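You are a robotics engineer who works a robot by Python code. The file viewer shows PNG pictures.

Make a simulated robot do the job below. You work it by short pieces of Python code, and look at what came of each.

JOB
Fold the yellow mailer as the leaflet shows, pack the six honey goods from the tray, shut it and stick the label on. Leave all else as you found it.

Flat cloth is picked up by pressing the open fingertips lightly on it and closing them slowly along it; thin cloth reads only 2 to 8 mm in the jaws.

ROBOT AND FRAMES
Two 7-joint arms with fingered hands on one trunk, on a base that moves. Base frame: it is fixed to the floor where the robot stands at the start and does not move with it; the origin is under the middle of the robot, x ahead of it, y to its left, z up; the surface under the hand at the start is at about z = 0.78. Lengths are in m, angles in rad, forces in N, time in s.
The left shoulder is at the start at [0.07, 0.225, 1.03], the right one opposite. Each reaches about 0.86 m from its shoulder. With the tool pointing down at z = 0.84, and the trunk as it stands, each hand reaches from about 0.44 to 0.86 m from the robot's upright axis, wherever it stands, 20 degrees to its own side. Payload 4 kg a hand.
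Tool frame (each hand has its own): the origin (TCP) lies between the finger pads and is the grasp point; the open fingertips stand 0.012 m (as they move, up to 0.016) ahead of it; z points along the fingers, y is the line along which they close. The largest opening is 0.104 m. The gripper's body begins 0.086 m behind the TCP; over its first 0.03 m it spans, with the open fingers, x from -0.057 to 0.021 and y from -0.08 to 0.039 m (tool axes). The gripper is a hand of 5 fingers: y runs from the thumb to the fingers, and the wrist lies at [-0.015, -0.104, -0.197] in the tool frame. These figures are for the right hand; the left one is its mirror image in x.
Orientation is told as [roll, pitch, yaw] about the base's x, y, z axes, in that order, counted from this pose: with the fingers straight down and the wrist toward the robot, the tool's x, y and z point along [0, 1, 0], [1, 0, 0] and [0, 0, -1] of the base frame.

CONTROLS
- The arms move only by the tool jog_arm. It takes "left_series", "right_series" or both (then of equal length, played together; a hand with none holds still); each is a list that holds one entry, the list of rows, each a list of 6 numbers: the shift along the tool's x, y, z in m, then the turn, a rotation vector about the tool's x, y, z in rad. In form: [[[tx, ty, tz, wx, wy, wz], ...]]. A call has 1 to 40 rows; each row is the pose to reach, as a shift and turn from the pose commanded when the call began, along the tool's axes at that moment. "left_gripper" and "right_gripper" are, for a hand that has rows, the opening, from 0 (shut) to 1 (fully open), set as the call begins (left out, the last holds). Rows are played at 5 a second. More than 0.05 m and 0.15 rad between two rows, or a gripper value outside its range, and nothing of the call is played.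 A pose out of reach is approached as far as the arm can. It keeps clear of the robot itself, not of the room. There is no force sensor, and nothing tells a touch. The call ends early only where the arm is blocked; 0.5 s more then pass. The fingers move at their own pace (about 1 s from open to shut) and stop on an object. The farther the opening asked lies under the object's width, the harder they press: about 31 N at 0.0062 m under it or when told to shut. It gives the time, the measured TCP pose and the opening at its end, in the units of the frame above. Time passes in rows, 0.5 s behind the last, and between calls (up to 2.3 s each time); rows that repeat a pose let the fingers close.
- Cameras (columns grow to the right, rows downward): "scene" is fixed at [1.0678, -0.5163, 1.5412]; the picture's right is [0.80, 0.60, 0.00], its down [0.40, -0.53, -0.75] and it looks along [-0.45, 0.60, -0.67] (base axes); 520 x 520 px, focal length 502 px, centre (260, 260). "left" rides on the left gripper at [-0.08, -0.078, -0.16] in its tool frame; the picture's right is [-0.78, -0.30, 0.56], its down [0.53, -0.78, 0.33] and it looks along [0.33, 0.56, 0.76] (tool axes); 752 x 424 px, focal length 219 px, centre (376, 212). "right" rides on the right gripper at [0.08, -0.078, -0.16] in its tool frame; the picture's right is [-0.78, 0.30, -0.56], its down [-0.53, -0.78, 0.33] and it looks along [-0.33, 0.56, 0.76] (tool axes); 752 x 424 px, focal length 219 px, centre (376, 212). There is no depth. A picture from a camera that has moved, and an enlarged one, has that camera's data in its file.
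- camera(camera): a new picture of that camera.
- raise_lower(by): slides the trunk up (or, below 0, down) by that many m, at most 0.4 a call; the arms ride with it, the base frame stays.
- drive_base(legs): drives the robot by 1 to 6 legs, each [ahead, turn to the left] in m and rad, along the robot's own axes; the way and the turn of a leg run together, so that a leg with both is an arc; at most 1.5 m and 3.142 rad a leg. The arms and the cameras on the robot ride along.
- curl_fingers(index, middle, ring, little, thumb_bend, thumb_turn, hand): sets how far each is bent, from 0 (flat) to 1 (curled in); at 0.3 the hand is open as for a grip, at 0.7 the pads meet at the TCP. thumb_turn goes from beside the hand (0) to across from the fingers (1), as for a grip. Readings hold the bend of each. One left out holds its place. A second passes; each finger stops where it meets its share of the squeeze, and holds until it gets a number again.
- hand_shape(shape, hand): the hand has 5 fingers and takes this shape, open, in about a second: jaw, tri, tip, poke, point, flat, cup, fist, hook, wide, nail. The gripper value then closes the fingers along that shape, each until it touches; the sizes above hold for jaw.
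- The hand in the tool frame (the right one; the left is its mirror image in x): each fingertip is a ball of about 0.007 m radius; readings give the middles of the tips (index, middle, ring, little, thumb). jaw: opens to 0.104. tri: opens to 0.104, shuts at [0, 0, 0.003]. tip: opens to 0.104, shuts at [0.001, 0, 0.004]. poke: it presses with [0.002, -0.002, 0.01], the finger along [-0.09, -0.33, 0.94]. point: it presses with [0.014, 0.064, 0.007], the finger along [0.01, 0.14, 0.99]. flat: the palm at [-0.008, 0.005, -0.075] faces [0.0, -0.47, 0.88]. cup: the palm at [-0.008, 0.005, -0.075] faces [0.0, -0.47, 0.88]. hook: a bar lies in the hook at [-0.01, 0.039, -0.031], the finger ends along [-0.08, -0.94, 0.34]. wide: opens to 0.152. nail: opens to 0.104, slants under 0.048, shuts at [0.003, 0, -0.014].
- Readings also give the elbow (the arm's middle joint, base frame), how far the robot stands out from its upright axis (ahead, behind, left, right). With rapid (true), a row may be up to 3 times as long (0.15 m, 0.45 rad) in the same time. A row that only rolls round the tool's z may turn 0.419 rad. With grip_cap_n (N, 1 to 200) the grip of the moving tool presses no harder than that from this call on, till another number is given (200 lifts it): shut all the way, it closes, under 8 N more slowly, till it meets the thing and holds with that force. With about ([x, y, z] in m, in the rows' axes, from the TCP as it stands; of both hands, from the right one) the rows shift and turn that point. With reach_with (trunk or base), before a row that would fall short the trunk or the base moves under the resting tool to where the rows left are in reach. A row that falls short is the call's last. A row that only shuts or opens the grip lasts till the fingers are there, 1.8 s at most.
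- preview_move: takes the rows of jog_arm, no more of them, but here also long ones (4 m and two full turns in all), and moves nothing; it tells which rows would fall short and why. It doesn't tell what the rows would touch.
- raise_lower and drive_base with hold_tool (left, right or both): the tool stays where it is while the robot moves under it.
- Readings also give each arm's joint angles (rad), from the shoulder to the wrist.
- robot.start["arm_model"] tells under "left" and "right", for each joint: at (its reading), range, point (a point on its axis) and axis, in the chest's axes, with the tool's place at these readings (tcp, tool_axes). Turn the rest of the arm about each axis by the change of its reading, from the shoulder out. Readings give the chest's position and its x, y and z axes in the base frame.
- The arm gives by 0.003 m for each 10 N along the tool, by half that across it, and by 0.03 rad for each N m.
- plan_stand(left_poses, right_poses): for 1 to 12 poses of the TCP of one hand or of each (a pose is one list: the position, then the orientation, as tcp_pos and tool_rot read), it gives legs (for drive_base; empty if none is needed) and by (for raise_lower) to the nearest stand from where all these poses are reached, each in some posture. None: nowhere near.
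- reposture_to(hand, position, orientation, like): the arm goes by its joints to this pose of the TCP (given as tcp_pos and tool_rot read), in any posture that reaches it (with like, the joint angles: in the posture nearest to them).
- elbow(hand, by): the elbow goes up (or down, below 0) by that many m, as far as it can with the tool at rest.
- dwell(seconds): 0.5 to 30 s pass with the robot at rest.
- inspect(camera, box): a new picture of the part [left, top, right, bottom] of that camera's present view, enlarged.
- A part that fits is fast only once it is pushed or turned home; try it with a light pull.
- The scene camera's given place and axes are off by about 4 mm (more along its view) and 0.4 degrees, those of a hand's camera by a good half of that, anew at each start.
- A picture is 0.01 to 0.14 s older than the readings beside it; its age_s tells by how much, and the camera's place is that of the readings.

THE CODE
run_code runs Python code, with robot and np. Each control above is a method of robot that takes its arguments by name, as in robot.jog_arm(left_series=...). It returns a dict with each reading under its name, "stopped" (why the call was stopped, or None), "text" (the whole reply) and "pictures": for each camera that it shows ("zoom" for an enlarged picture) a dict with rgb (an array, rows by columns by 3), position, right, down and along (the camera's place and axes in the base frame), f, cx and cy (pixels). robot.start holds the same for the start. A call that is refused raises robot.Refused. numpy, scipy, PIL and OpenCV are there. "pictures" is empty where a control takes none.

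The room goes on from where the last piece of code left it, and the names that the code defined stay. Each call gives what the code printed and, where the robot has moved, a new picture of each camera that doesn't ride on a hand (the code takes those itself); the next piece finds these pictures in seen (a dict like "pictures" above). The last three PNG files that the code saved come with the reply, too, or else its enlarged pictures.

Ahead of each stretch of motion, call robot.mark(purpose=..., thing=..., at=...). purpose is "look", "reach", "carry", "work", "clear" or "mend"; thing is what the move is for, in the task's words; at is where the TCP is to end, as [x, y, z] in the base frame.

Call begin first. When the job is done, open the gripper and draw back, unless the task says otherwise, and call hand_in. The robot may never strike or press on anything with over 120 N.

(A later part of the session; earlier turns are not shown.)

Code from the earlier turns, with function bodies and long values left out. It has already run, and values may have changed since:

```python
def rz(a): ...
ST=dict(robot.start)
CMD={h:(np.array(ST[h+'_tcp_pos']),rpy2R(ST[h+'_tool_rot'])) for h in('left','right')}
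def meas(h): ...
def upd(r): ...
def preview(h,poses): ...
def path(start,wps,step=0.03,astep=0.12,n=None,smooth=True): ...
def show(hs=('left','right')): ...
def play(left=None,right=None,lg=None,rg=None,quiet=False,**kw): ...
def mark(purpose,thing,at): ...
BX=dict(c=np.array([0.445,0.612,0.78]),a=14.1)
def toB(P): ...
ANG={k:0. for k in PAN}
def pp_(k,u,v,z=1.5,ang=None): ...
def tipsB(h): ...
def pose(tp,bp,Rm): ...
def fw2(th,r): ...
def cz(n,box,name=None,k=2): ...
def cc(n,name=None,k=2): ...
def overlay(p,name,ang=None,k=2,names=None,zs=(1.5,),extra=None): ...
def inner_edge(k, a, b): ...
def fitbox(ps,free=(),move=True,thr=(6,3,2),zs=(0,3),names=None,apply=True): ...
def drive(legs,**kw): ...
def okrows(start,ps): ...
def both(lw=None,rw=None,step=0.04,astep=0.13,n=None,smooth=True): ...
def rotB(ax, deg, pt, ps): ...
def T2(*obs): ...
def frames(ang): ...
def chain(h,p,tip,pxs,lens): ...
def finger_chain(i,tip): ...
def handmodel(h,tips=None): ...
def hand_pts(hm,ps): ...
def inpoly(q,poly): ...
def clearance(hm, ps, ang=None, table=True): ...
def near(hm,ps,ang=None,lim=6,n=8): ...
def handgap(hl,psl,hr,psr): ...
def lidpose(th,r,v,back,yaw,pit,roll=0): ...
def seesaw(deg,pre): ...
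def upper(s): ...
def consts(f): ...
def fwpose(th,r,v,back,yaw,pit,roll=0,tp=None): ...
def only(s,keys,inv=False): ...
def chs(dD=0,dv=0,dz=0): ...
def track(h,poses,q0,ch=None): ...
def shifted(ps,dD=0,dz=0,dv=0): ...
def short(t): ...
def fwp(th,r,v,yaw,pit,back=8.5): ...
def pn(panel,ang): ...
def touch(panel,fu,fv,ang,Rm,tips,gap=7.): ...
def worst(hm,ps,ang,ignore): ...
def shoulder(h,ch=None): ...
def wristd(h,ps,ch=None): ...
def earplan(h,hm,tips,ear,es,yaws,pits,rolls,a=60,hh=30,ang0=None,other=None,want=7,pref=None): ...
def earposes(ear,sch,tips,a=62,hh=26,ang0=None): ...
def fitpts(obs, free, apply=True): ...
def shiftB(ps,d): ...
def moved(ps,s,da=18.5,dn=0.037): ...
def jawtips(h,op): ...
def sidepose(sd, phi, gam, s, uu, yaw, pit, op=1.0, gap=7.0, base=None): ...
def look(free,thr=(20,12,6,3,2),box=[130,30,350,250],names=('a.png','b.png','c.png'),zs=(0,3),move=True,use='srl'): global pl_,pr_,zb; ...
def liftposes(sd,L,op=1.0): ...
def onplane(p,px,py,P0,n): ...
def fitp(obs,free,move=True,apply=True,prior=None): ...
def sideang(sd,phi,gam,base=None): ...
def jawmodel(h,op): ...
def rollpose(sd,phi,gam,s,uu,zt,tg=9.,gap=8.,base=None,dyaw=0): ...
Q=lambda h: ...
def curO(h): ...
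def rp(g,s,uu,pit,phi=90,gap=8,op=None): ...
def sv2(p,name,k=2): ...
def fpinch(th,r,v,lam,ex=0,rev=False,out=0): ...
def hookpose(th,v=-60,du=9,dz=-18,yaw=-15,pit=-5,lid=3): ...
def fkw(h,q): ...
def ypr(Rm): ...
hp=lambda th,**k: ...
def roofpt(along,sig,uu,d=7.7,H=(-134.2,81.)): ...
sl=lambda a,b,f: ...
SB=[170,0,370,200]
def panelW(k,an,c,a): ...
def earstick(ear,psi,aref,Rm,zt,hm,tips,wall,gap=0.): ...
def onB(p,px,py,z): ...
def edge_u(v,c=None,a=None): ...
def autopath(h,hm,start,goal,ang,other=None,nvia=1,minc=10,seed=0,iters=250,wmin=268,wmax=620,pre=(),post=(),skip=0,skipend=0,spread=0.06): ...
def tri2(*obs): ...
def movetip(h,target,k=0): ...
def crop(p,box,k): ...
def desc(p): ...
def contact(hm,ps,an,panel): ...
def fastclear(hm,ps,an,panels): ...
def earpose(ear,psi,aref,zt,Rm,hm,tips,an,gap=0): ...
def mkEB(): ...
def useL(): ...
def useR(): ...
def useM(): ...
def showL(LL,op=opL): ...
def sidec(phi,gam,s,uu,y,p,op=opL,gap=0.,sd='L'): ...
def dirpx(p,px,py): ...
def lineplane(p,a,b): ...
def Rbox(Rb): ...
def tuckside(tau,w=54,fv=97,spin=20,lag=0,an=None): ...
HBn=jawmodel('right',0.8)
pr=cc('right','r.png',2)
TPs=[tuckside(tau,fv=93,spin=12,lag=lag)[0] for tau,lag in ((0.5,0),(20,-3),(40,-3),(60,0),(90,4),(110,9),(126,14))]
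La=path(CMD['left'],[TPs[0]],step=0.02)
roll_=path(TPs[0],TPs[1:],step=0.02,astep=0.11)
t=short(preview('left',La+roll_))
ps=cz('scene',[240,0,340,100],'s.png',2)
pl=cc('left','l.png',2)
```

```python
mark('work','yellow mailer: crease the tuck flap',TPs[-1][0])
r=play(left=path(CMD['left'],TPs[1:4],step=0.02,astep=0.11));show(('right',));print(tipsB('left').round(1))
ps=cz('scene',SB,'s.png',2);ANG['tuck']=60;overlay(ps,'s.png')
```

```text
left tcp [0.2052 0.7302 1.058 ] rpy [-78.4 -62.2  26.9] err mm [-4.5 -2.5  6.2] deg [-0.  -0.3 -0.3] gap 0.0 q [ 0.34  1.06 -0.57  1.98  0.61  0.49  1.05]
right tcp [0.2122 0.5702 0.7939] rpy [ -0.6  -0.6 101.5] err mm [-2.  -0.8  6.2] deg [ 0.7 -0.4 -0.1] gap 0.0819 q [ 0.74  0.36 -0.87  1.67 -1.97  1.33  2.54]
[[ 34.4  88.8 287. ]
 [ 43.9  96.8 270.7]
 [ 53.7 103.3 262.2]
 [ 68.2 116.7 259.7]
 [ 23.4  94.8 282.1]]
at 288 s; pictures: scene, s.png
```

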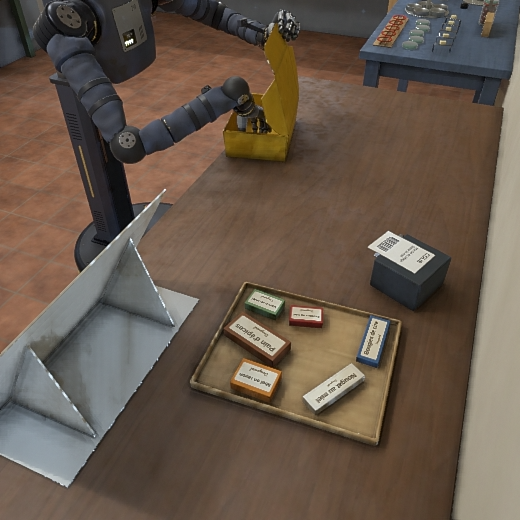

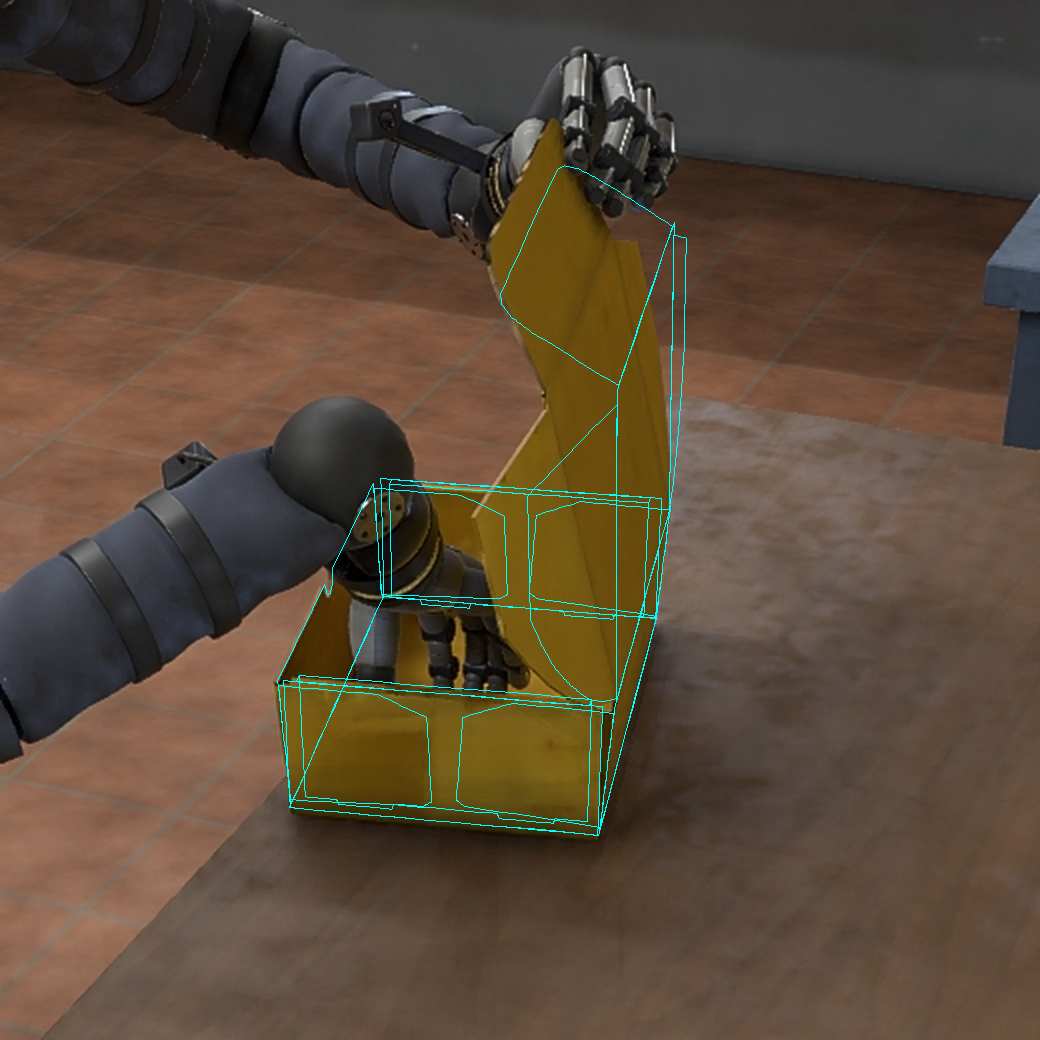

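```python
print(ST['left_bend'])
mark('mend','yellow mailer: tuck flap',CMD['left'][0])
r=upd(robot.curl_fingers(middle=0.5,ring=0.5,little=0.5,hand='left'));show(('left',));print(ST['left_bend'],tipsB('left').round(1))
```

```text
[0.63, 0.73, 0.73, 0.72, 0.71, 0.96]
left tcp [0.2071 0.7315 1.0577] rpy [-78.6 -62.1  27. ] err mm [-2.6 -1.2  5.9] deg [-0.2 -0.3 -0.4] gap 0.0 q [ 0.34  1.06 -0.57  1.98  0.62  0.49  1.04]
[0.63, 0.51, 0.61, 0.51, 0.73, 0.97] [[ 37.3  89.  288.4]
 [ 66.8  93.9 294.6]
 [ 70.  101.4 282.6]
 [ 88.  116.4 288.7]
 [ 27.   94.7 283.7]]
at 289 s; pictures: scene
```

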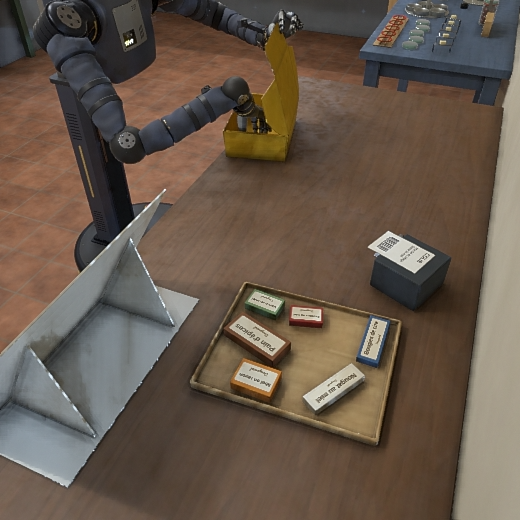

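```python
ps=cz('scene',SB,'s.png',2);pl=cc('left','l.png',2)
ANG.update(lid=12,tuck=35)
fitbox([ps],free=('back','lid','tuck'),move=False,thr=(15,8,4,2));overlay(ps,'s.png');overlay(pl,'l.png')
```

```text
fit dxy,da [0. 0. 0.] {'back': 85.1, 'lid': 18.8, 'tuck': 13.5} n [254] of [294] med 0.26
at 289 s; pictures: s.png, l.png
```

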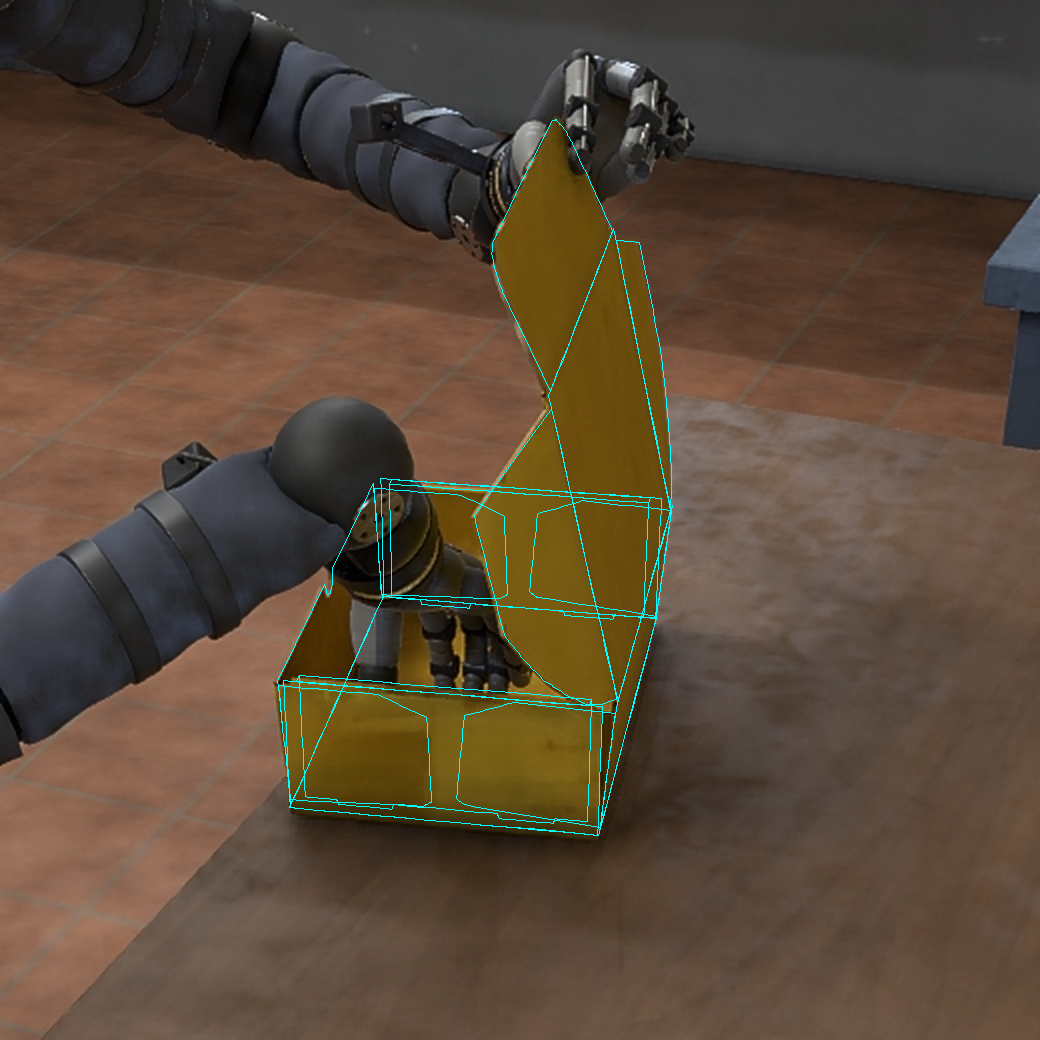

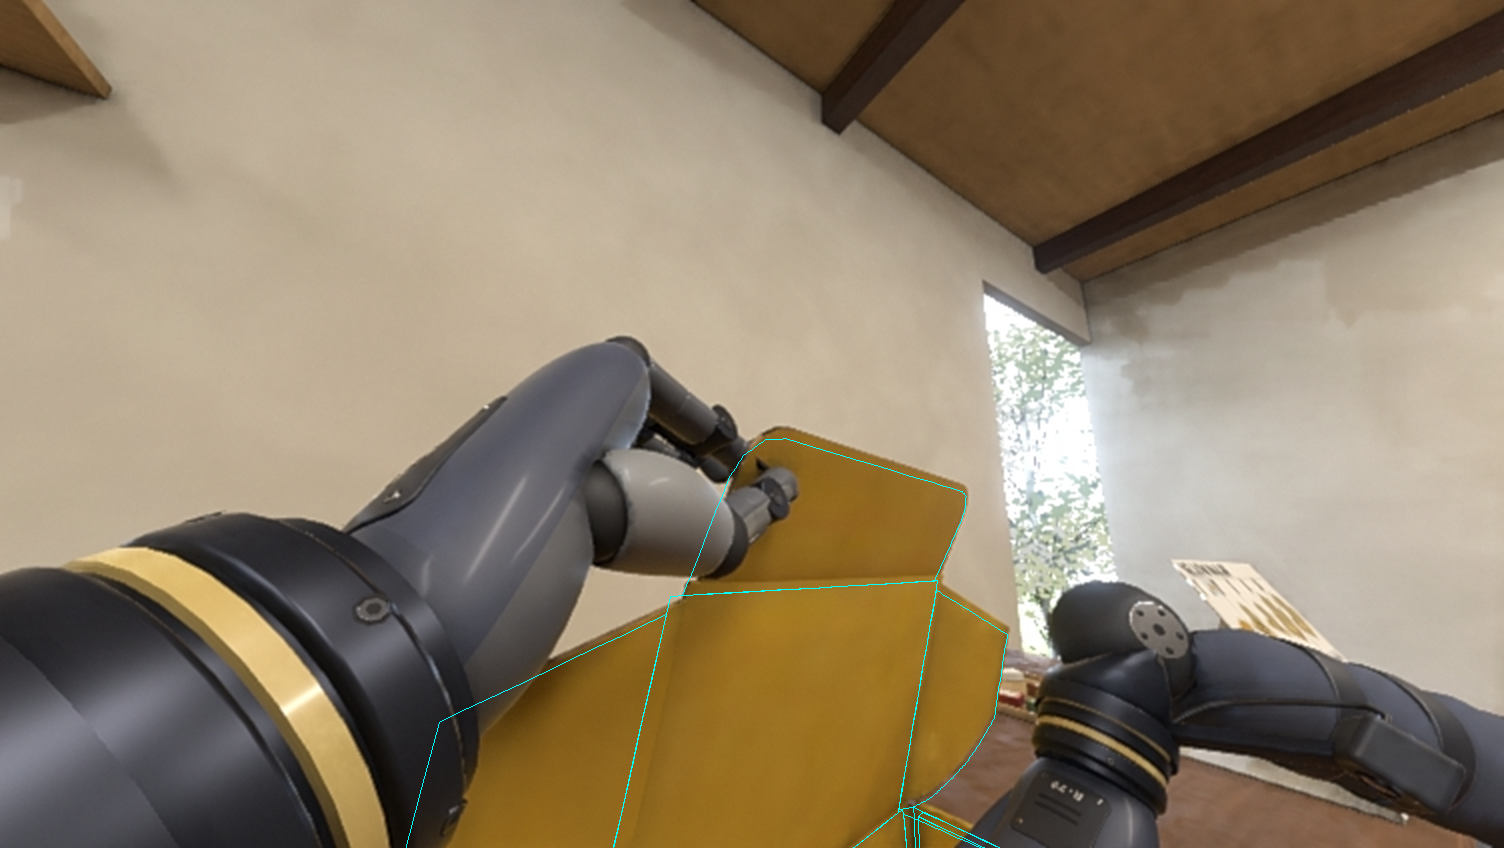

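```python
ANG.update(back=85.8,lid=8)
H4=jawmodel('left',0.4);t4=jawtips('left',0.4)
def Rside(ang,spin=12):
    A=np.radians(ang);rad=np.array([-np.sin(A),0,np.cos(A)]);y=np.array([np.cos(A),0,np.sin(A)]);s_=np.radians(spin)
    z=-np.array([0,1.,0])*np.cos(s_)-rad*np.sin(s_);return Rbox(np.stack([np.cross(y,z),y,z],1))
def wedge(tau,hand=None,w=52,fv=90):
    an=dict(ANG,tuck=tau)
    F=pp_('tuck',332.6+w,fv,-7,an);T=pp_('lid',332.6-2-9*np.tan(np.radians(min(tau,60)/2)),fv,10.5,an)
    d=F-T;ang=np.degrees(np.arctan2(d[2],d[0]))-6 if hand is None else hand
    return pose(t4[0],F,Rside(ang)),an,ang
WP=[]
for tau,hand in ((10,None),(25,None),(40,None),(55,None),(72,123),(90,124),(108,125),(126,127)):
    p,an,ang=wedge(tau,hand);WP.append(p)
    print(tau,round(ang),toB(p[0]).round(),round(wristd('left',p)),near(H4,p,an,lim=6,n=7),'Bt',round(fastclear(HBn,meas('right'),an,['tuck'])['tuck'].min()))
L1=path(CMD['left'],[shiftB(sl(CMD['left'],WP[0],0.5),(0,0,-3))]+WP[:4],step=0.015,astep=0.1)
L2=path(WP[3],WP[4:],step=0.015,astep=0.1)
print(len(L1),len(L2),short(preview('left',L1+L2)))
for t in track('left',(L1+L2)[::3],Q('left')): print('   ',t[0].round(2),round(t[1],4),toB(t[2]).round())
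print([toB(p[0]+p[1]@[0.015,-0.104,-0.197]).round() for p in WP])
```

```text
10 79 [ 78.  94. 270.] 457 indexM-tuck:-4o indexD-tuck:-2o thumbD-lid:0i thumbD-tuck:1i thumbP-lid:4i Bt 93
25 93 [ 71.  94. 268.] 478 indexM-tuck:-4o indexD-tuck:-2o thumbD-lid:0i thumbD-tuck:2i thumbP-lid:3i wrist-dustL:4i thumbP-dustL:5i Bt 90
40 107 [ 66.  94. 264.] 498 indexM-tuck:-4o indexD-tuck:-2o thumbD-lid:-1i thumbP-lid:0i wrist-dustL:0i thumbP-dustL:2i thenar-dustL:2i Bt 79
55 121 [ 61.  94. 259.] 518 indexM-tuck:-3o thumbP-lid:-3i thumbD-lid:-3i thenar-dustL:-2i wrist-dustL:-2i indexD-tuck:-2o thumbP-dustL:-2i Bt 64
72 123 [ 53.  94. 246.] 518 indexM-tuck:-0o wrist-dustL:-0i indexD-tuck:0o thumbP-lid:4i thumbD-lid:4i thenar-dustL:5i thumbP-dustL:6i Bt 49
90 124 [ 50.  94. 231.] 523 indexD-tuck:-0o wrist-dustL:1i palm-dustL:3i indexM-tuck:3o Bt 38
108 125 [ 51.  94. 215.] 532 palm-dustL:-0i indexD-tuck:-0o wrist-dustL:1i middleD-tuck:4o indexM-tuck:5o Bt 33
126 127 [ 58.  94. 200.] 547 palm-dustL:-6i wrist-dustL:-2i littleD-tuck:-1o middleD-tuck:-1o ringD-tuck:-1o indexD-tuck:-0o thumbP-lid:1i Bt 37
11 5 every row is in reach
    [ 0.46  1.05 -0.7   1.87  0.62  0.6   0.98] 0.0 [-237.  506.  198.]
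    [ 0.52  0.89 -0.65  1.65  0.3   0.81  1.04] 0.0 [-214.  470.  170.]
    [ 0.51  0.79 -0.55  1.54  0.08  1.02  0.98] 0.0 [-209.  445.  148.]
    [ 0.58  0.75 -0.59  1.42  0.01  1.24  0.8 ] 0.0 [-192.  432.  151.]
    [ 0.59  0.75 -0.65  1.37 -0.    1.36  0.65] 0.0 [-190.  431.  152.]
    [ 0.64  0.71 -0.74  1.22 -0.01  1.49  0.55] 0.0 [-179.  417.  151.]
[array([ 33., 290., 173.]), array([ 51., 290., 163.]), array([ 71., 290., 157.]), array([ 93., 290., 156.]), array([ 88., 290., 145.]), array([ 86., 290., 130.]), array([ 89., 290., 114.]), array([ 99., 290., 101.])]
at 289 s; pictures: scene
```

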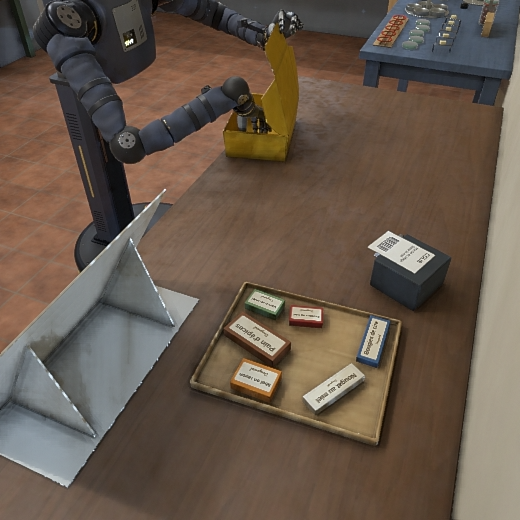

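```python
mark('work','yellow mailer: crease the tuck flap',WP[3][0])
r=play(left=L1,lg=0.4);show(('right',));print(tipsB('left').round(1),ST['left_bend'])
```

```text
left tcp [0.2308 0.7421 1.0364] rpy [ 101.8  -59.6 -152.8] err mm [ 1.1  1.2 -2.6] deg [-0.3  0.8  0.1] gap 0.0291 q [ 0.64  0.78 -0.69  1.39  0.06  1.3   0.7 ]
right tcp [0.2126 0.5706 0.7942] rpy [ -0.5  -0.7 101.5] err mm [-1.6 -0.4  6.5] deg [ 0.8 -0.4 -0.2] gap 0.0845 q [ 0.74  0.36 -0.87  1.68 -1.97  1.33  2.54]
[[ 48.1  90.5 273.4]
 [ 62.6  95.8 277.2]
 [ 72.2  99.9 293.6]
 [ 81.8 115.5 302.2]
 [ 56.7  97.3 250.7]] [0.59, 0.63, 0.55, 0.54, 0.85, 0.99]
at 292 s; pictures: scene
```

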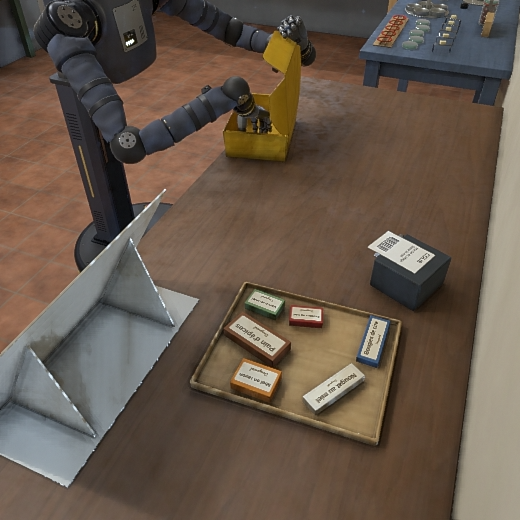

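```python
ps=cz('scene',SB,'s.png',2);pl=cc('left','l.png',2)
ANG.update(tuck=55)
fitbox([ps],free=('back','lid','tuck'),move=False,thr=(15,8,4,2));overlay(ps,'s.png');overlay(pl,'l.png')
```

```text
fit dxy,da [0. 0. 0.] {'back': 86.2, 'lid': 8.7, 'tuck': 56.5} n [253] of [299] med 0.31
at 292 s; pictures: s.png, l.png
```

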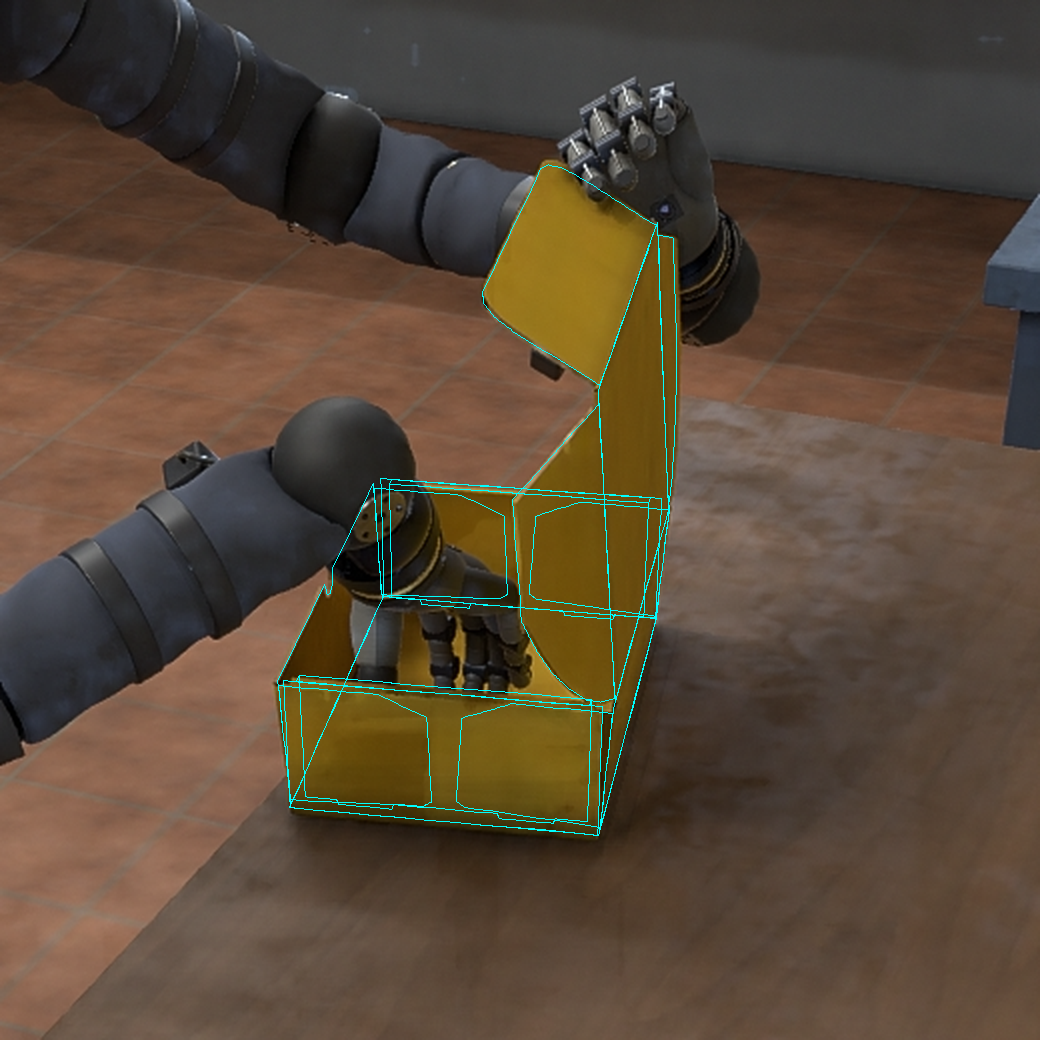

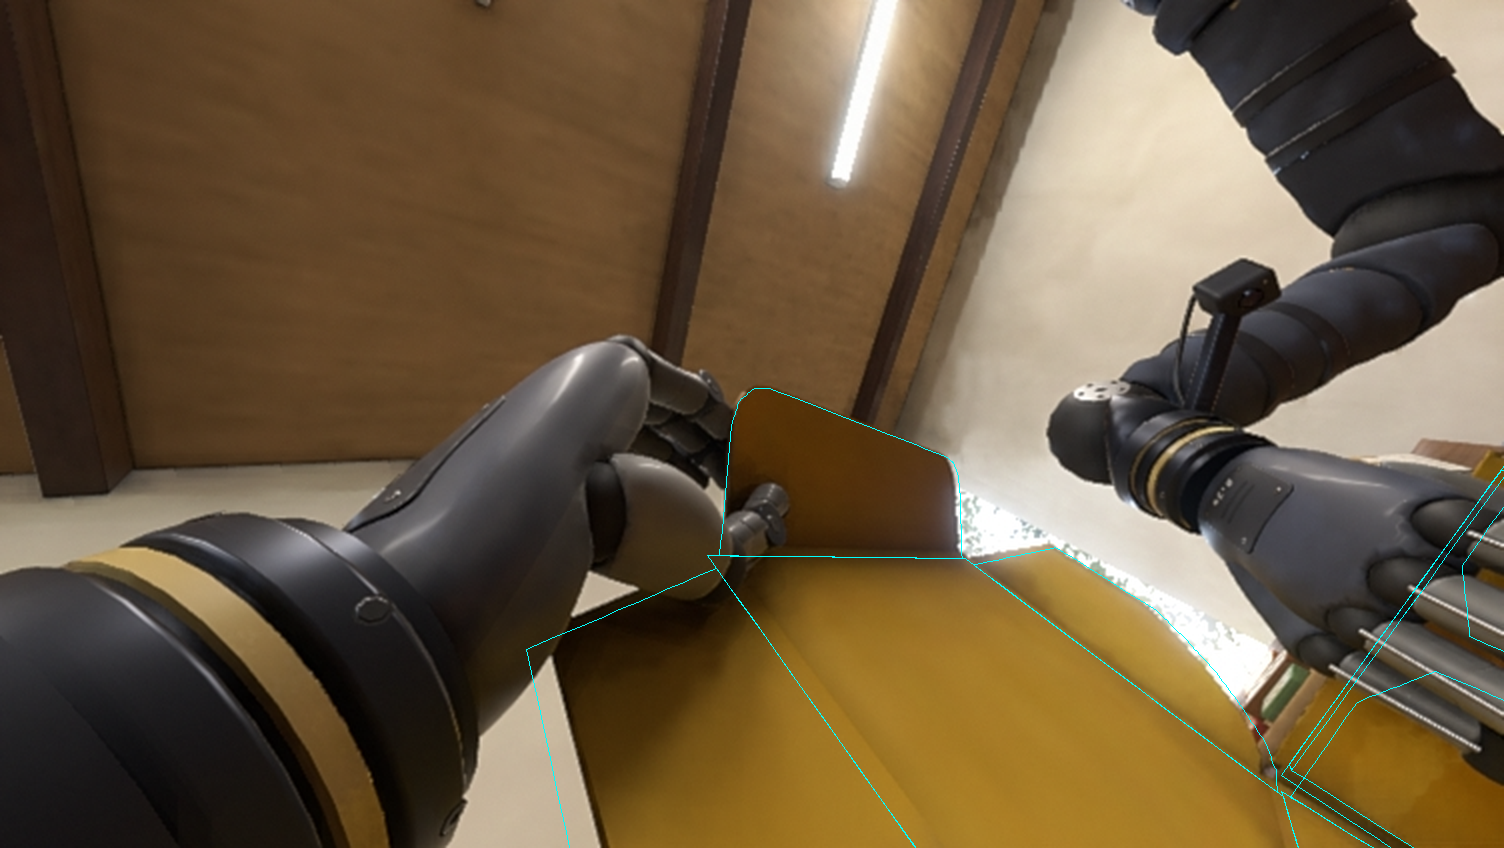

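```python
ANG.update(back=86,lid=8.5)
WP2=[wedge(tau,hand,w=50)[0] for tau,hand in ((72,121),(90,121),(108,122),(124,124))]
L2=path(CMD['left'],WP2,step=0.012,astep=0.1)
t=short(preview('left',L2));print(t,len(L2))
if t.startswith('every'):
    mark('work','yellow mailer: crease the tuck flap',WP2[-1][0])
    r=play(left=L2);print(tipsB('left').round(1),ST['left_bend'])
```

```text
every row is in reach 6
left tcp [0.222  0.7396 0.984 ] rpy [ 101.6  -55.8 -152.6] err mm [-2.6  1.3  2.8] deg [ 0.3 -0.1  0.1] gap 0.0443 q [ 0.6   0.73 -0.7   1.28 -0.    1.44  0.59]
[[ 33.4  92.3 224.8]
 [ 44.7  95.  236.2]
 [ 58.3 100.8 245.8]
 [ 68.6 117.9 251.7]
 [ 69.8  93.1 179.3]] [0.53, 0.51, 0.51, 0.53, 0.53, 1.0]
at 293 s; pictures: scene
```

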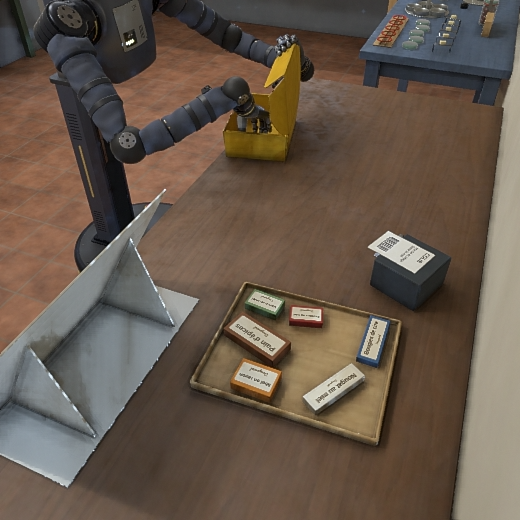

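```python
ps=cz('scene',SB,'s.png',2);pl=cc('left','l.png',2)
ANG.update(tuck=124)
fitbox([ps,pl],free=('back','lid','tuck'),move=False,thr=(10,6,4,2));overlay(ps,'s.png');overlay(pl,'l.png')
```

```text
fit dxy,da [0. 0. 0.] {'back': 86.3, 'lid': 8.7, 'tuck': 126.2} n [262, 29] of [304, 176] med 0.31
at 294 s; pictures: s.png, l.png
```

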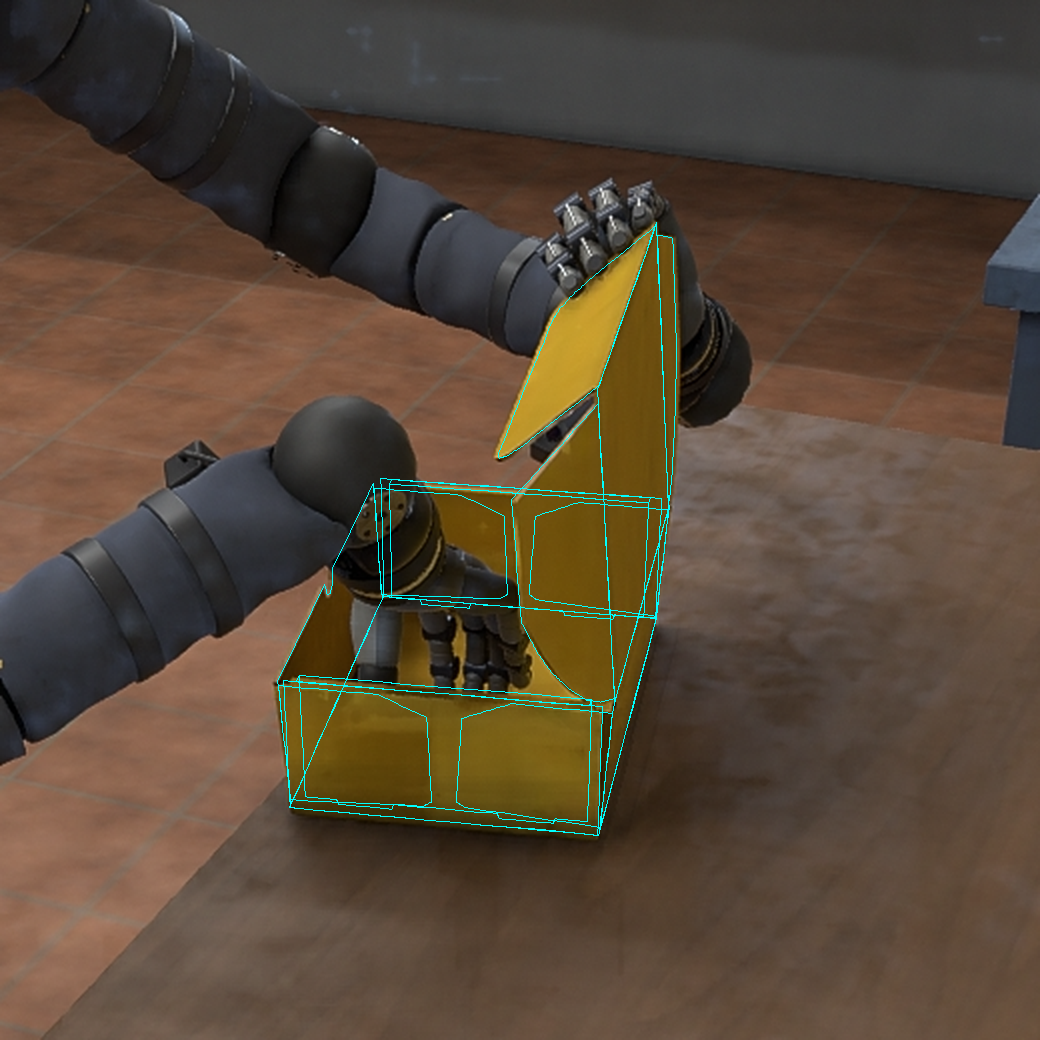

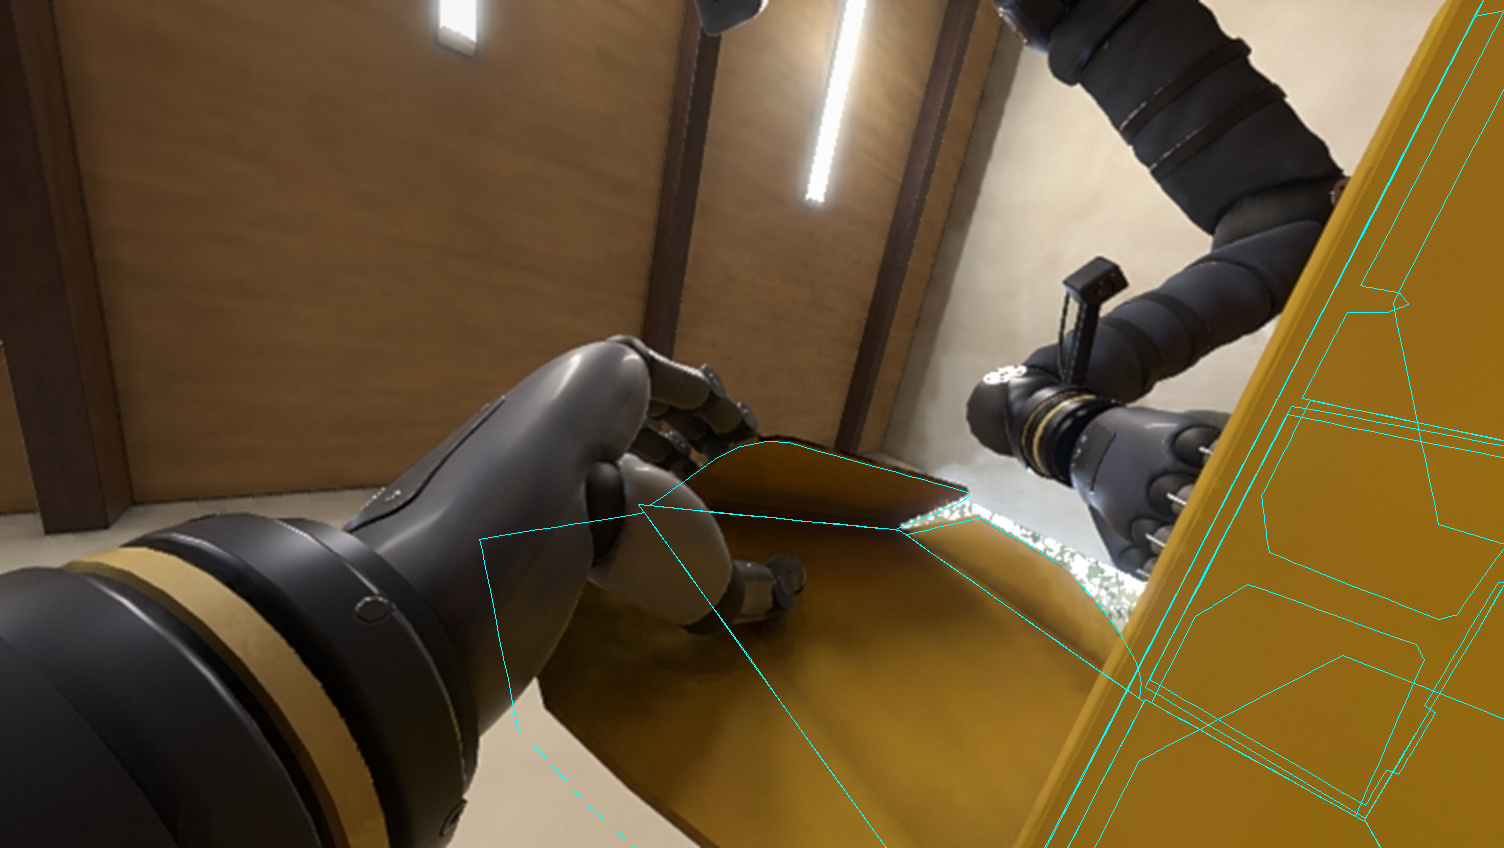

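```python
ANG.update(back=86,lid=7,tuck=58,dustL=0)
def Rhor(psi,spin=12,h='left'):
    # hand horizontal, index on top; psi=0 points inward along the crease normal (-v for left), 90 points +u
    sv=1 if h=='left' else -1;a=np.radians(psi);s_=np.radians(spin)
    zh=np.array([np.sin(a),-sv*np.cos(a),0]);y=np.array([np.cos(a),sv*np.sin(a),0]);z=zh*np.cos(s_)+np.array([0,0,-np.sin(s_)])
    return Rbox(np.stack([np.cross(y,z),y,z],1))
def dustpose(dl,psi,w,r_,hm,tp,gap=0,lid=None,sd='L',spin=12):
    sv=1 if sd=='L' else -1;k='dust'+sd;an=dict(ANG);an[k]=dl
    if lid is not None: an['lid']=lid
    ps=pose(tp,pp_(k,163.8+r_,sv*(123.4+w),-50,an),Rhor(psi,spin,'left' if sd=='L' else 'right'));n=pn(k,an)
    fing=np.array([not nm.startswith('th') for nm in hm[0]])
    for it in range(8):
        g=fastclear(hm,ps,an,[k])[k][fing].min();ps=shiftB(ps,-n*(g-gap))
    return ps,an
DS=[(0,12,52,72,9,7),(0,12,52,72,0,7),(25,16,52,72,0,12),(50,22,52,72,0,10),(75,30,52,74,0,8),(100,40,52,76,0,7),(125,50,52,78,0,5),(150,60,52,78,0,3),(170,68,52,78,0,2)]
DP=[]
for dl,psi,w,r_,gap,lid in DS:
    p,an=dustpose(dl,psi,w,r_,H4,t4[1],gap,lid);DP.append(p);c=contact(H4,p,an,'dustL')
    print(dl,toB(p[0]).round(),round(wristd('left',p)),c[0],'w',round(c[2][1]-123.4),'r',round(c[2][0]-163.8),near(H4,p,an,lim=12,n=9),handgap(H4,p,HBn,meas('right')))
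relp=[shiftB(wedge(100,108,w=50)[0],(0,8,2)),shiftB(wedge(72,88,w=50)[0],(0,45,4)),pose([0,0,0],(72,215,225),Rside(55)),pose([0,0,0],(84,232,180),Rside(18))]
Lp=path(CMD['left'],relp+[DP[0]],step=0.03,astep=0.135)
for i,p in enumerate(Lp): print(i,toB(p[0]).round(),near(H4,p,dict(ANG,tuck=max(58,126-14*(i+1))),lim=10,n=3))
sw=path(DP[0],DP[1:],step=0.014,astep=0.09)
print(len(Lp),len(sw),short(preview('left',(Lp+sw)[:40])))
for t in track('left',(Lp+sw)[::3],Q('left')): print('   ',t[0].round(2),round(t[1],4),toB(t[2]).round())
```

```text
0 [ 81. 171. 162.] 373 ringD w 59 r 56 ringD-dustL:9o middleD-dustL:10o indexD-dustL:12o (182, 'thumbD', 'middleP')
0 [ 72. 171. 161.] 366 ringD w 59 r 56 ringD-dustL:-0o middleD-dustL:1o indexD-dustL:3o indexM-dustL:6o middleM-dustL:9o ringM-dustL:12o (179, 'thumbD', 'middleP')
25 [ 42. 168. 158.] 329 middleD w 52 r 72 middleD-dustL:0o ringD-dustL:0o indexD-dustL:2o indexM-dustL:11o (168, 'thumbD', 'middleP')
50 [ 25. 154. 157.] 297 indexD w 48 r 89 indexD-dustL:0o middleD-dustL:0o ringD-dustL:3o (151, 'thumbD', 'middleP')
75 [ 16. 134. 159.] 270 indexD w 49 r 91 indexD-dustL:0o middleD-dustL:2o ringD-dustL:7o (131, 'thumbD', 'middleP')
100 [ 14. 108. 162.] 261 indexD w 50 r 93 indexD-dustL:0o middleD-dustL:2o ringD-dustL:9o (106, 'thumbD', 'middleP')
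125 [ 24.  82. 166.] 280 indexD w 51 r 95 indexD-dustL:0o middleD-dustL:3o ringD-dustL:10o (86, 'thumbD', 'middleP')
150 [ 44.  60. 167.] 320 indexD w 52 r 95 indexD-dustL:0o middleD-dustL:2o ringD-dustL:10o (75, 'thumbP', 'palm')
170 [ 65.  49. 167.] 361 indexD w 53 r 95 indexD-dustL:0o middleD-dustL:2o ringD-dustL:8o indexD-lid:9i middleD-lid:11i middleM-dustL:11o (64, 'wrist', 'palm')
0 [ 52.  97. 210.] indexD-tuck:0o middleD-tuck:1o palm-dustL:1i
1 [ 48. 101. 219.] indexD-tuck:-1o middleD-tuck:1o ringD-tuck:4o
2 [ 44. 111. 229.] indexD-tuck:-2o middleD-tuck:3o indexM-tuck:5o
3 [ 41. 127. 240.] indexD-tuck:-0o middleD-tuck:5o
4 [ 43. 142. 243.] 
5 [ 49. 160. 241.] 
6 [ 58. 181. 237.] 
7 [ 66. 201. 232.] 
8 [ 71. 214. 226.] 
9 [ 75. 220. 219.] 
10 [ 77. 225. 210.] 
11 [ 80. 229. 200.] 
12 [ 82. 231. 190.] 
13 [ 84. 232. 181.] 
14 [ 84. 224. 174.] 
15 [ 83. 201. 167.] 
16 [ 81. 171. 162.] ringD-dustL:9o
17 14 every row is in reach
    [ 0.53  0.73 -0.63  1.35  0.    1.34  0.71] 0.0 [-202.  429.  139.]
    [ 0.32  0.86 -0.46  1.63  0.13  1.02  1.  ] 0.0 [-249.  474.  144.]
    [ 0.28  1.12 -0.55  1.7   0.46  0.9   1.14] 0.0 [-267.  527.  206.]
    [ 0.38  1.32 -0.78  1.71  0.7   0.81  1.33] 0.0 [-271.  552.  266.]
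    [ 0.54  1.41 -1.    1.74  0.72  0.63  1.64] 0.0 [-273.  560.  295.]
    [ 0.44  1.4  -0.88  1.93  1.14  0.25  1.48] 0.0 [-277.  561.  291.]
    [ 0.76  1.44 -1.29  2.14  2.19  0.37  0.52] 0.0001 [-271.  561.  308.]
    [ 0.72  1.37 -1.35  2.34  2.5   0.77  0.15] 0.0001 [-261.  554.  289.]
    [ 0.22  0.92 -0.81  2.43  2.62  1.17 -0.4 ] 0.0002 [-274.  490.  146.]
    [ 0.02  0.22 -0.56  2.31  2.34  1.2  -0.91] 0.0001 [-350.  309.   26.]
    [ 0.18  0.02 -0.63  2.07  2.08  1.38 -0.82] 0.0 [-316.  234.   27.]
at 294 s; pictures: scene
```

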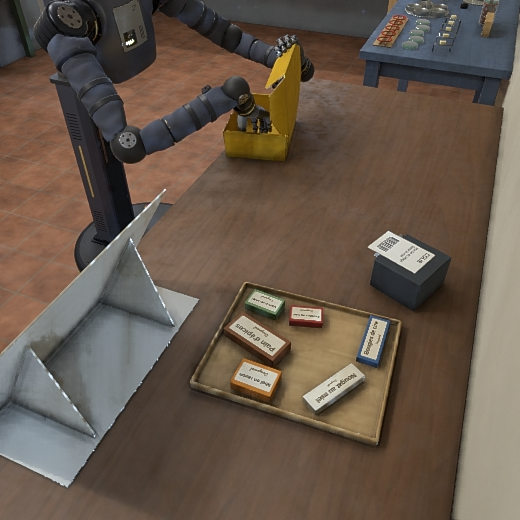

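```python
def Rgen(psi,ang,spin): return rz(psi)@Rside(ang,spin)
def dustpose2(dl,Rm,w,r_,hm,tp,gap=0,lid=None,sd='L'):
    sv=1 if sd=='L' else -1;k='dust'+sd;an=dict(ANG);an[k]=dl
    if lid is not None: an['lid']=lid
    ps=pose(tp,pp_(k,163.8+r_,sv*(123.4+w),-50,an),Rm);n=pn(k,an)
    fing=np.array([not nm.startswith('th') for nm in hm[0]])
    for it in range(8):
        g=fastclear(hm,ps,an,[k])[k][fing].min();ps=shiftB(ps,-n*(g-gap))
    return ps,an
def trydust(ang,spin,psis,rr=88,verbose=False):
    DP=[];worst=99
    for (dl,gap,lid),psi in zip([(0,9,7),(0,0,7),(25,0,12),(50,0,10),(75,0,8),(100,0,7),(125,0,5),(150,0,3),(170,0,2)],psis):
        p,an=dustpose2(dl,Rgen(psi,ang,spin),52,rr,H4,t4[0],gap,lid);DP.append(p);c=contact(H4,p,an,'dustL')
        f=fastclear(H4,p,an,['lid','stripL','outL','tuck','back']);g=min(v.min() for v in f.values());worst=min(worst,g)
        if verbose: print(dl,toB(p[0]).round(),round(wristd('left',p)),c[0],'w',round(c[2][1]-123.4),'r',round(c[2][0]-163.8),near(H4,p,an,lim=12,n=9),handgap(H4,p,HBn,meas('right'))[0])
    relp=[shiftB(wedge(100,108,w=50)[0],(0,8,2)),shiftB(wedge(72,92,w=50)[0],(0,45,4)),pose([0,0,0],(72,215,225),Rgen(psis[0]*.4,(92+ang)/2,(12+spin)/2)),shiftB(DP[0],(3,48,12))]
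    Lp=path(CMD['left'],relp+[DP[0]],step=0.03,astep=0.135);sw=path(DP[0],DP[1:],step=0.014,astep=0.09)
    tr=track('left',(Lp+sw)[1::2],Q('left'));qs=np.array([Q('left')]+[t[0] for t in tr])
    if verbose:
        for t in tr: print('   ',t[0].round(2),round(t[1],4),toB(t[2]).round())
    return Lp,sw,DP,(round(worst),round(np.abs(np.diff(qs,axis=0)).sum(),1),qs[:,3].max().round(2),np.abs(qs[:,5]).min().round(2),round(max(t[1] for t in tr),3),round(min(wristd('left',p) for p in sw)))
for ang in (30,50,70):
  for spin in (0,12):
    for psis in ([6,6,6,8,12,20,34,48,58],):
        print(ang,spin,trydust(ang,spin,psis,rr=88 if ang<40 else 96)[3])
```

```text
30 0 (-13, np.float64(11.1), np.float64(2.08), np.float64(0.49), 0.0, 359)
30 12 (7, np.float64(11.5), np.float64(2.21), np.float64(0.51), 0.0, 323)
50 0 (-29, np.float64(9.0), np.float64(1.96), np.float64(0.66), 0.0, 390)
50 12 (-9, np.float64(10.1), np.float64(2.08), np.float64(0.55), 0.0, 357)
70 0 (-28, np.float64(8.6), np.float64(1.84), np.float64(0.74), 0.0, 418)
70 12 (-32, np.float64(8.9), np.float64(1.94), np.float64(0.7), 0.0, 395)
at 294 s; pictures: none, as the robot has not moved
```

```python
Lp,sw,DP,info=trydust(28,14,[8,8,8,10,14,22,36,50,60],rr=88,verbose=True);print(info)
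for i,p in enumerate(Lp): print(i,toB(p[0]).round(),near(H4,p,dict(ANG,tuck=max(58,126-14*(i+1))),lim=10,n=3))
print(len(Lp),len(sw),short(preview('left',(Lp+sw)[:40])))
```

```text
0 [ 83. 177. 149.] 415 indexD w 52 r 88 indexD-dustL:9o indexM-dustL:11o 179
0 [ 74. 177. 148.] 408 indexD w 52 r 88 indexD-dustL:0o indexM-dustL:2o middleD-dustL:7o 176
25 [ 44. 175. 145.] 386 indexD w 52 r 88 indexD-dustL:-0o middleD-dustL:7o indexM-dustL:8o 167
50 [ 27. 164. 144.] 365 indexD w 52 r 88 indexD-dustL:-0o middleD-dustL:7o 153
75 [ 17. 144. 144.] 342 indexD w 52 r 88 indexD-dustL:0o middleD-dustL:6o 134
100 [ 14. 118. 145.] 320 indexD w 52 r 88 indexD-dustL:0o middleD-dustL:5o 109
125 [ 24.  91. 147.] 313 indexD w 52 r 88 indexD-dustL:-0o middleD-dustL:3o ringD-dustL:12o 82
150 [ 44.  68. 148.] 338 indexD w 52 r 88 indexD-dustL:-0o middleD-dustL:2o ringD-dustL:8o middleM-dustL:12o 65
170 [ 64.  57. 148.] 372 middleD w 43 r 73 middleD-dustL:0o indexD-dustL:0o ringD-dustL:4o middleD-lid:7i middleM-dustL:8o indexD-lid:9i ringD-lid:10i indexM-dustL:12o 56
    [ 0.46  0.75 -0.56  1.45  0.02  1.23  0.81] 0.0 [-218.  439.  133.]
    [ 0.32  0.86 -0.45  1.62  0.12  1.04  1.01] 0.0 [-248.  474.  145.]
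    [ 0.25  1.02 -0.46  1.68  0.33  0.93  1.08] 0.0 [-266.  510.  179.]
    [ 0.24  1.19 -0.57  1.7   0.58  0.87  1.12] 0.0 [-275.  540.  226.]
    [ 0.27  1.31 -0.7   1.76  0.8   0.77  1.14] 0.0 [-279.  554.  259.]
    [ 0.28  1.34 -0.77  1.79  0.94  0.65  1.19] 0.0 [-282.  557.  268.]
    [ 0.27  1.31 -0.77  1.82  1.02  0.51  1.19] 0.0 [-280.  554.  259.]
    [ 0.17  1.23 -0.66  1.9   1.11  0.42  1.  ] 0.0 [-285.  546.  231.]
    [ 0.13  1.29 -0.71  1.98  1.24  0.5   0.86] 0.0 [-292.  554.  249.]
    [ 0.07  1.28 -0.71  2.08  1.49  0.53  0.55] 0.0 [-297.  554.  243.]
    [ 0.1   1.21 -0.78  2.18  1.81  0.63  0.13] 0.0001 [-295.  544.  221.]
    [ 0.15  1.06 -0.84  2.24  2.05  0.8  -0.25] 0.0001 [-289.  519.  178.]
    [ 0.05  0.78 -0.71  2.25  2.13  0.88 -0.59] 0.0001 [-312.  467.  107.]
    [-0.02  0.46 -0.6   2.2   2.07  0.9  -0.85] 0.0001 [-346.  384.   48.]
    [ 0.04  0.27 -0.62  2.1   1.94  1.02 -0.92] 0.0 [-343.  322.   29.]
(7, np.float64(11.6), np.float64(2.25), np.float64(0.42), 0.0, 312)
0 [ 52.  97. 209.] indexD-tuck:-0o middleD-tuck:0o palm-dustL:1i
1 [ 48. 101. 218.] indexD-tuck:-2o middleD-tuck:1o ringD-tuck:4o
2 [ 44. 112. 230.] indexD-tuck:-1o middleD-tuck:4o indexM-tuck:6o
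3 [ 43. 132. 242.] indexD-tuck:5o
4 [ 47. 150. 243.] 
5 [ 54. 171. 240.] 
6 [ 62. 191. 236.] 
7 [ 69. 208. 230.] 
8 [ 73. 216. 224.] 
9 [ 75. 220. 211.] 
10 [ 79. 224. 195.] 
11 [ 82. 225. 177.] 
12 [ 86. 225. 163.] 
13 [ 87. 212. 154.] 
14 [ 83. 177. 149.] indexD-dustL:9o
15 16 every row is in reach
at 294 s; pictures: scene
```

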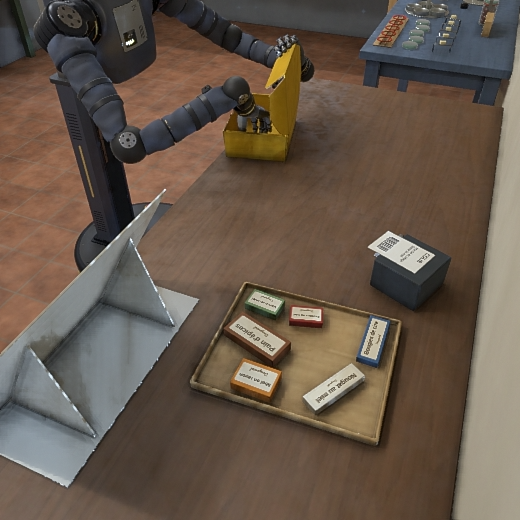

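```python
DS=[(0,9,7,8,53,78),(0,0,7,8,53,78),(25,0,13,8,53,78),(50,0,10,10,53,82),(75,0,8,14,52,88),(100,0,7,22,52,88),(125,0,5,36,52,88),(150,0,3,50,52,88),(170,0,2,60,54,88)]
def mkDP(): return [dustpose2(dl,Rgen(psi,28,14),w,rr,H4,t4[0],gap,lid)[0] for dl,gap,lid,psi,w,rr in DS]
DP=mkDP()
relp=[shiftB(wedge(100,108,w=50)[0],(0,8,2)),shiftB(wedge(72,92,w=50)[0],(0,45,4)),pose([0,0,0],(72,215,222),Rgen(3,60,13)),shiftB(DP[0],(3,46,14))]
Lp=path(CMD['left'],relp+[DP[0]],step=0.03,astep=0.135)
t=short(preview('left',Lp));print(t)
if t.startswith('every'):
    mark('reach','yellow mailer: left dust flap',DP[0][0])
    r=play(left=Lp,lg=0.4);print(tipsB('left').round(1))
```

```text
every row is in reach
left tcp [0.2115 0.826  0.9169] rpy [-75.9 -27.6  35.1] err mm [-0.8  0.3 -1.8] deg [-0.2  0.4  0.2] gap 0.0408 q [ 0.14  1.16 -0.6   1.84  0.96  0.39  1.12]
[[106.4 176.6 152.9]
 [112.5 181.8 139. ]
 [120.4 190.5 126.7]
 [123.7 206.7 117.1]
 [ 58.3 172.3 122.5]]
at 297 s; pictures: scene
```

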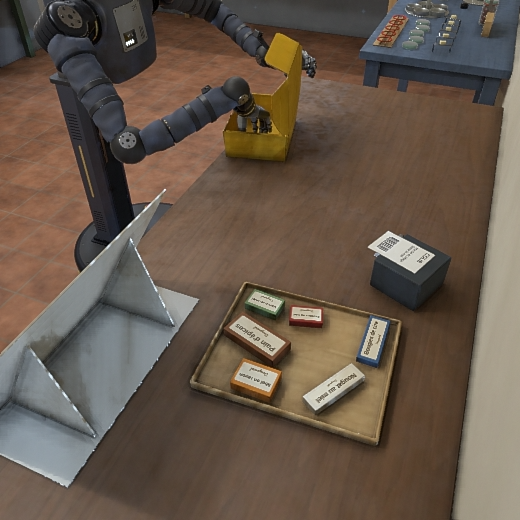

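```python
ps=cz('scene',SB,'s.png',2);pl=cc('left','l.png',2);pr=cc('right','r.png',2)
ANG.update(tuck=58,dustL=0)
fitbox([ps,pl,pr],free=('back','lid','tuck','dustL'),thr=(12,6,4,2));overlay(ps,'s.png');overlay(pl,'l.png');overlay(pr,'r.png')
```

```text
fit dxy,da [-0.38 -0.69 -0.17] {'back': 84.6, 'lid': 8.0, 'tuck': 60.8, 'dustL': 1.9} n [256, 84, 391] of [303, 285, 603] med 0.33
at 297 s; pictures: s.png, l.png, r.png
```

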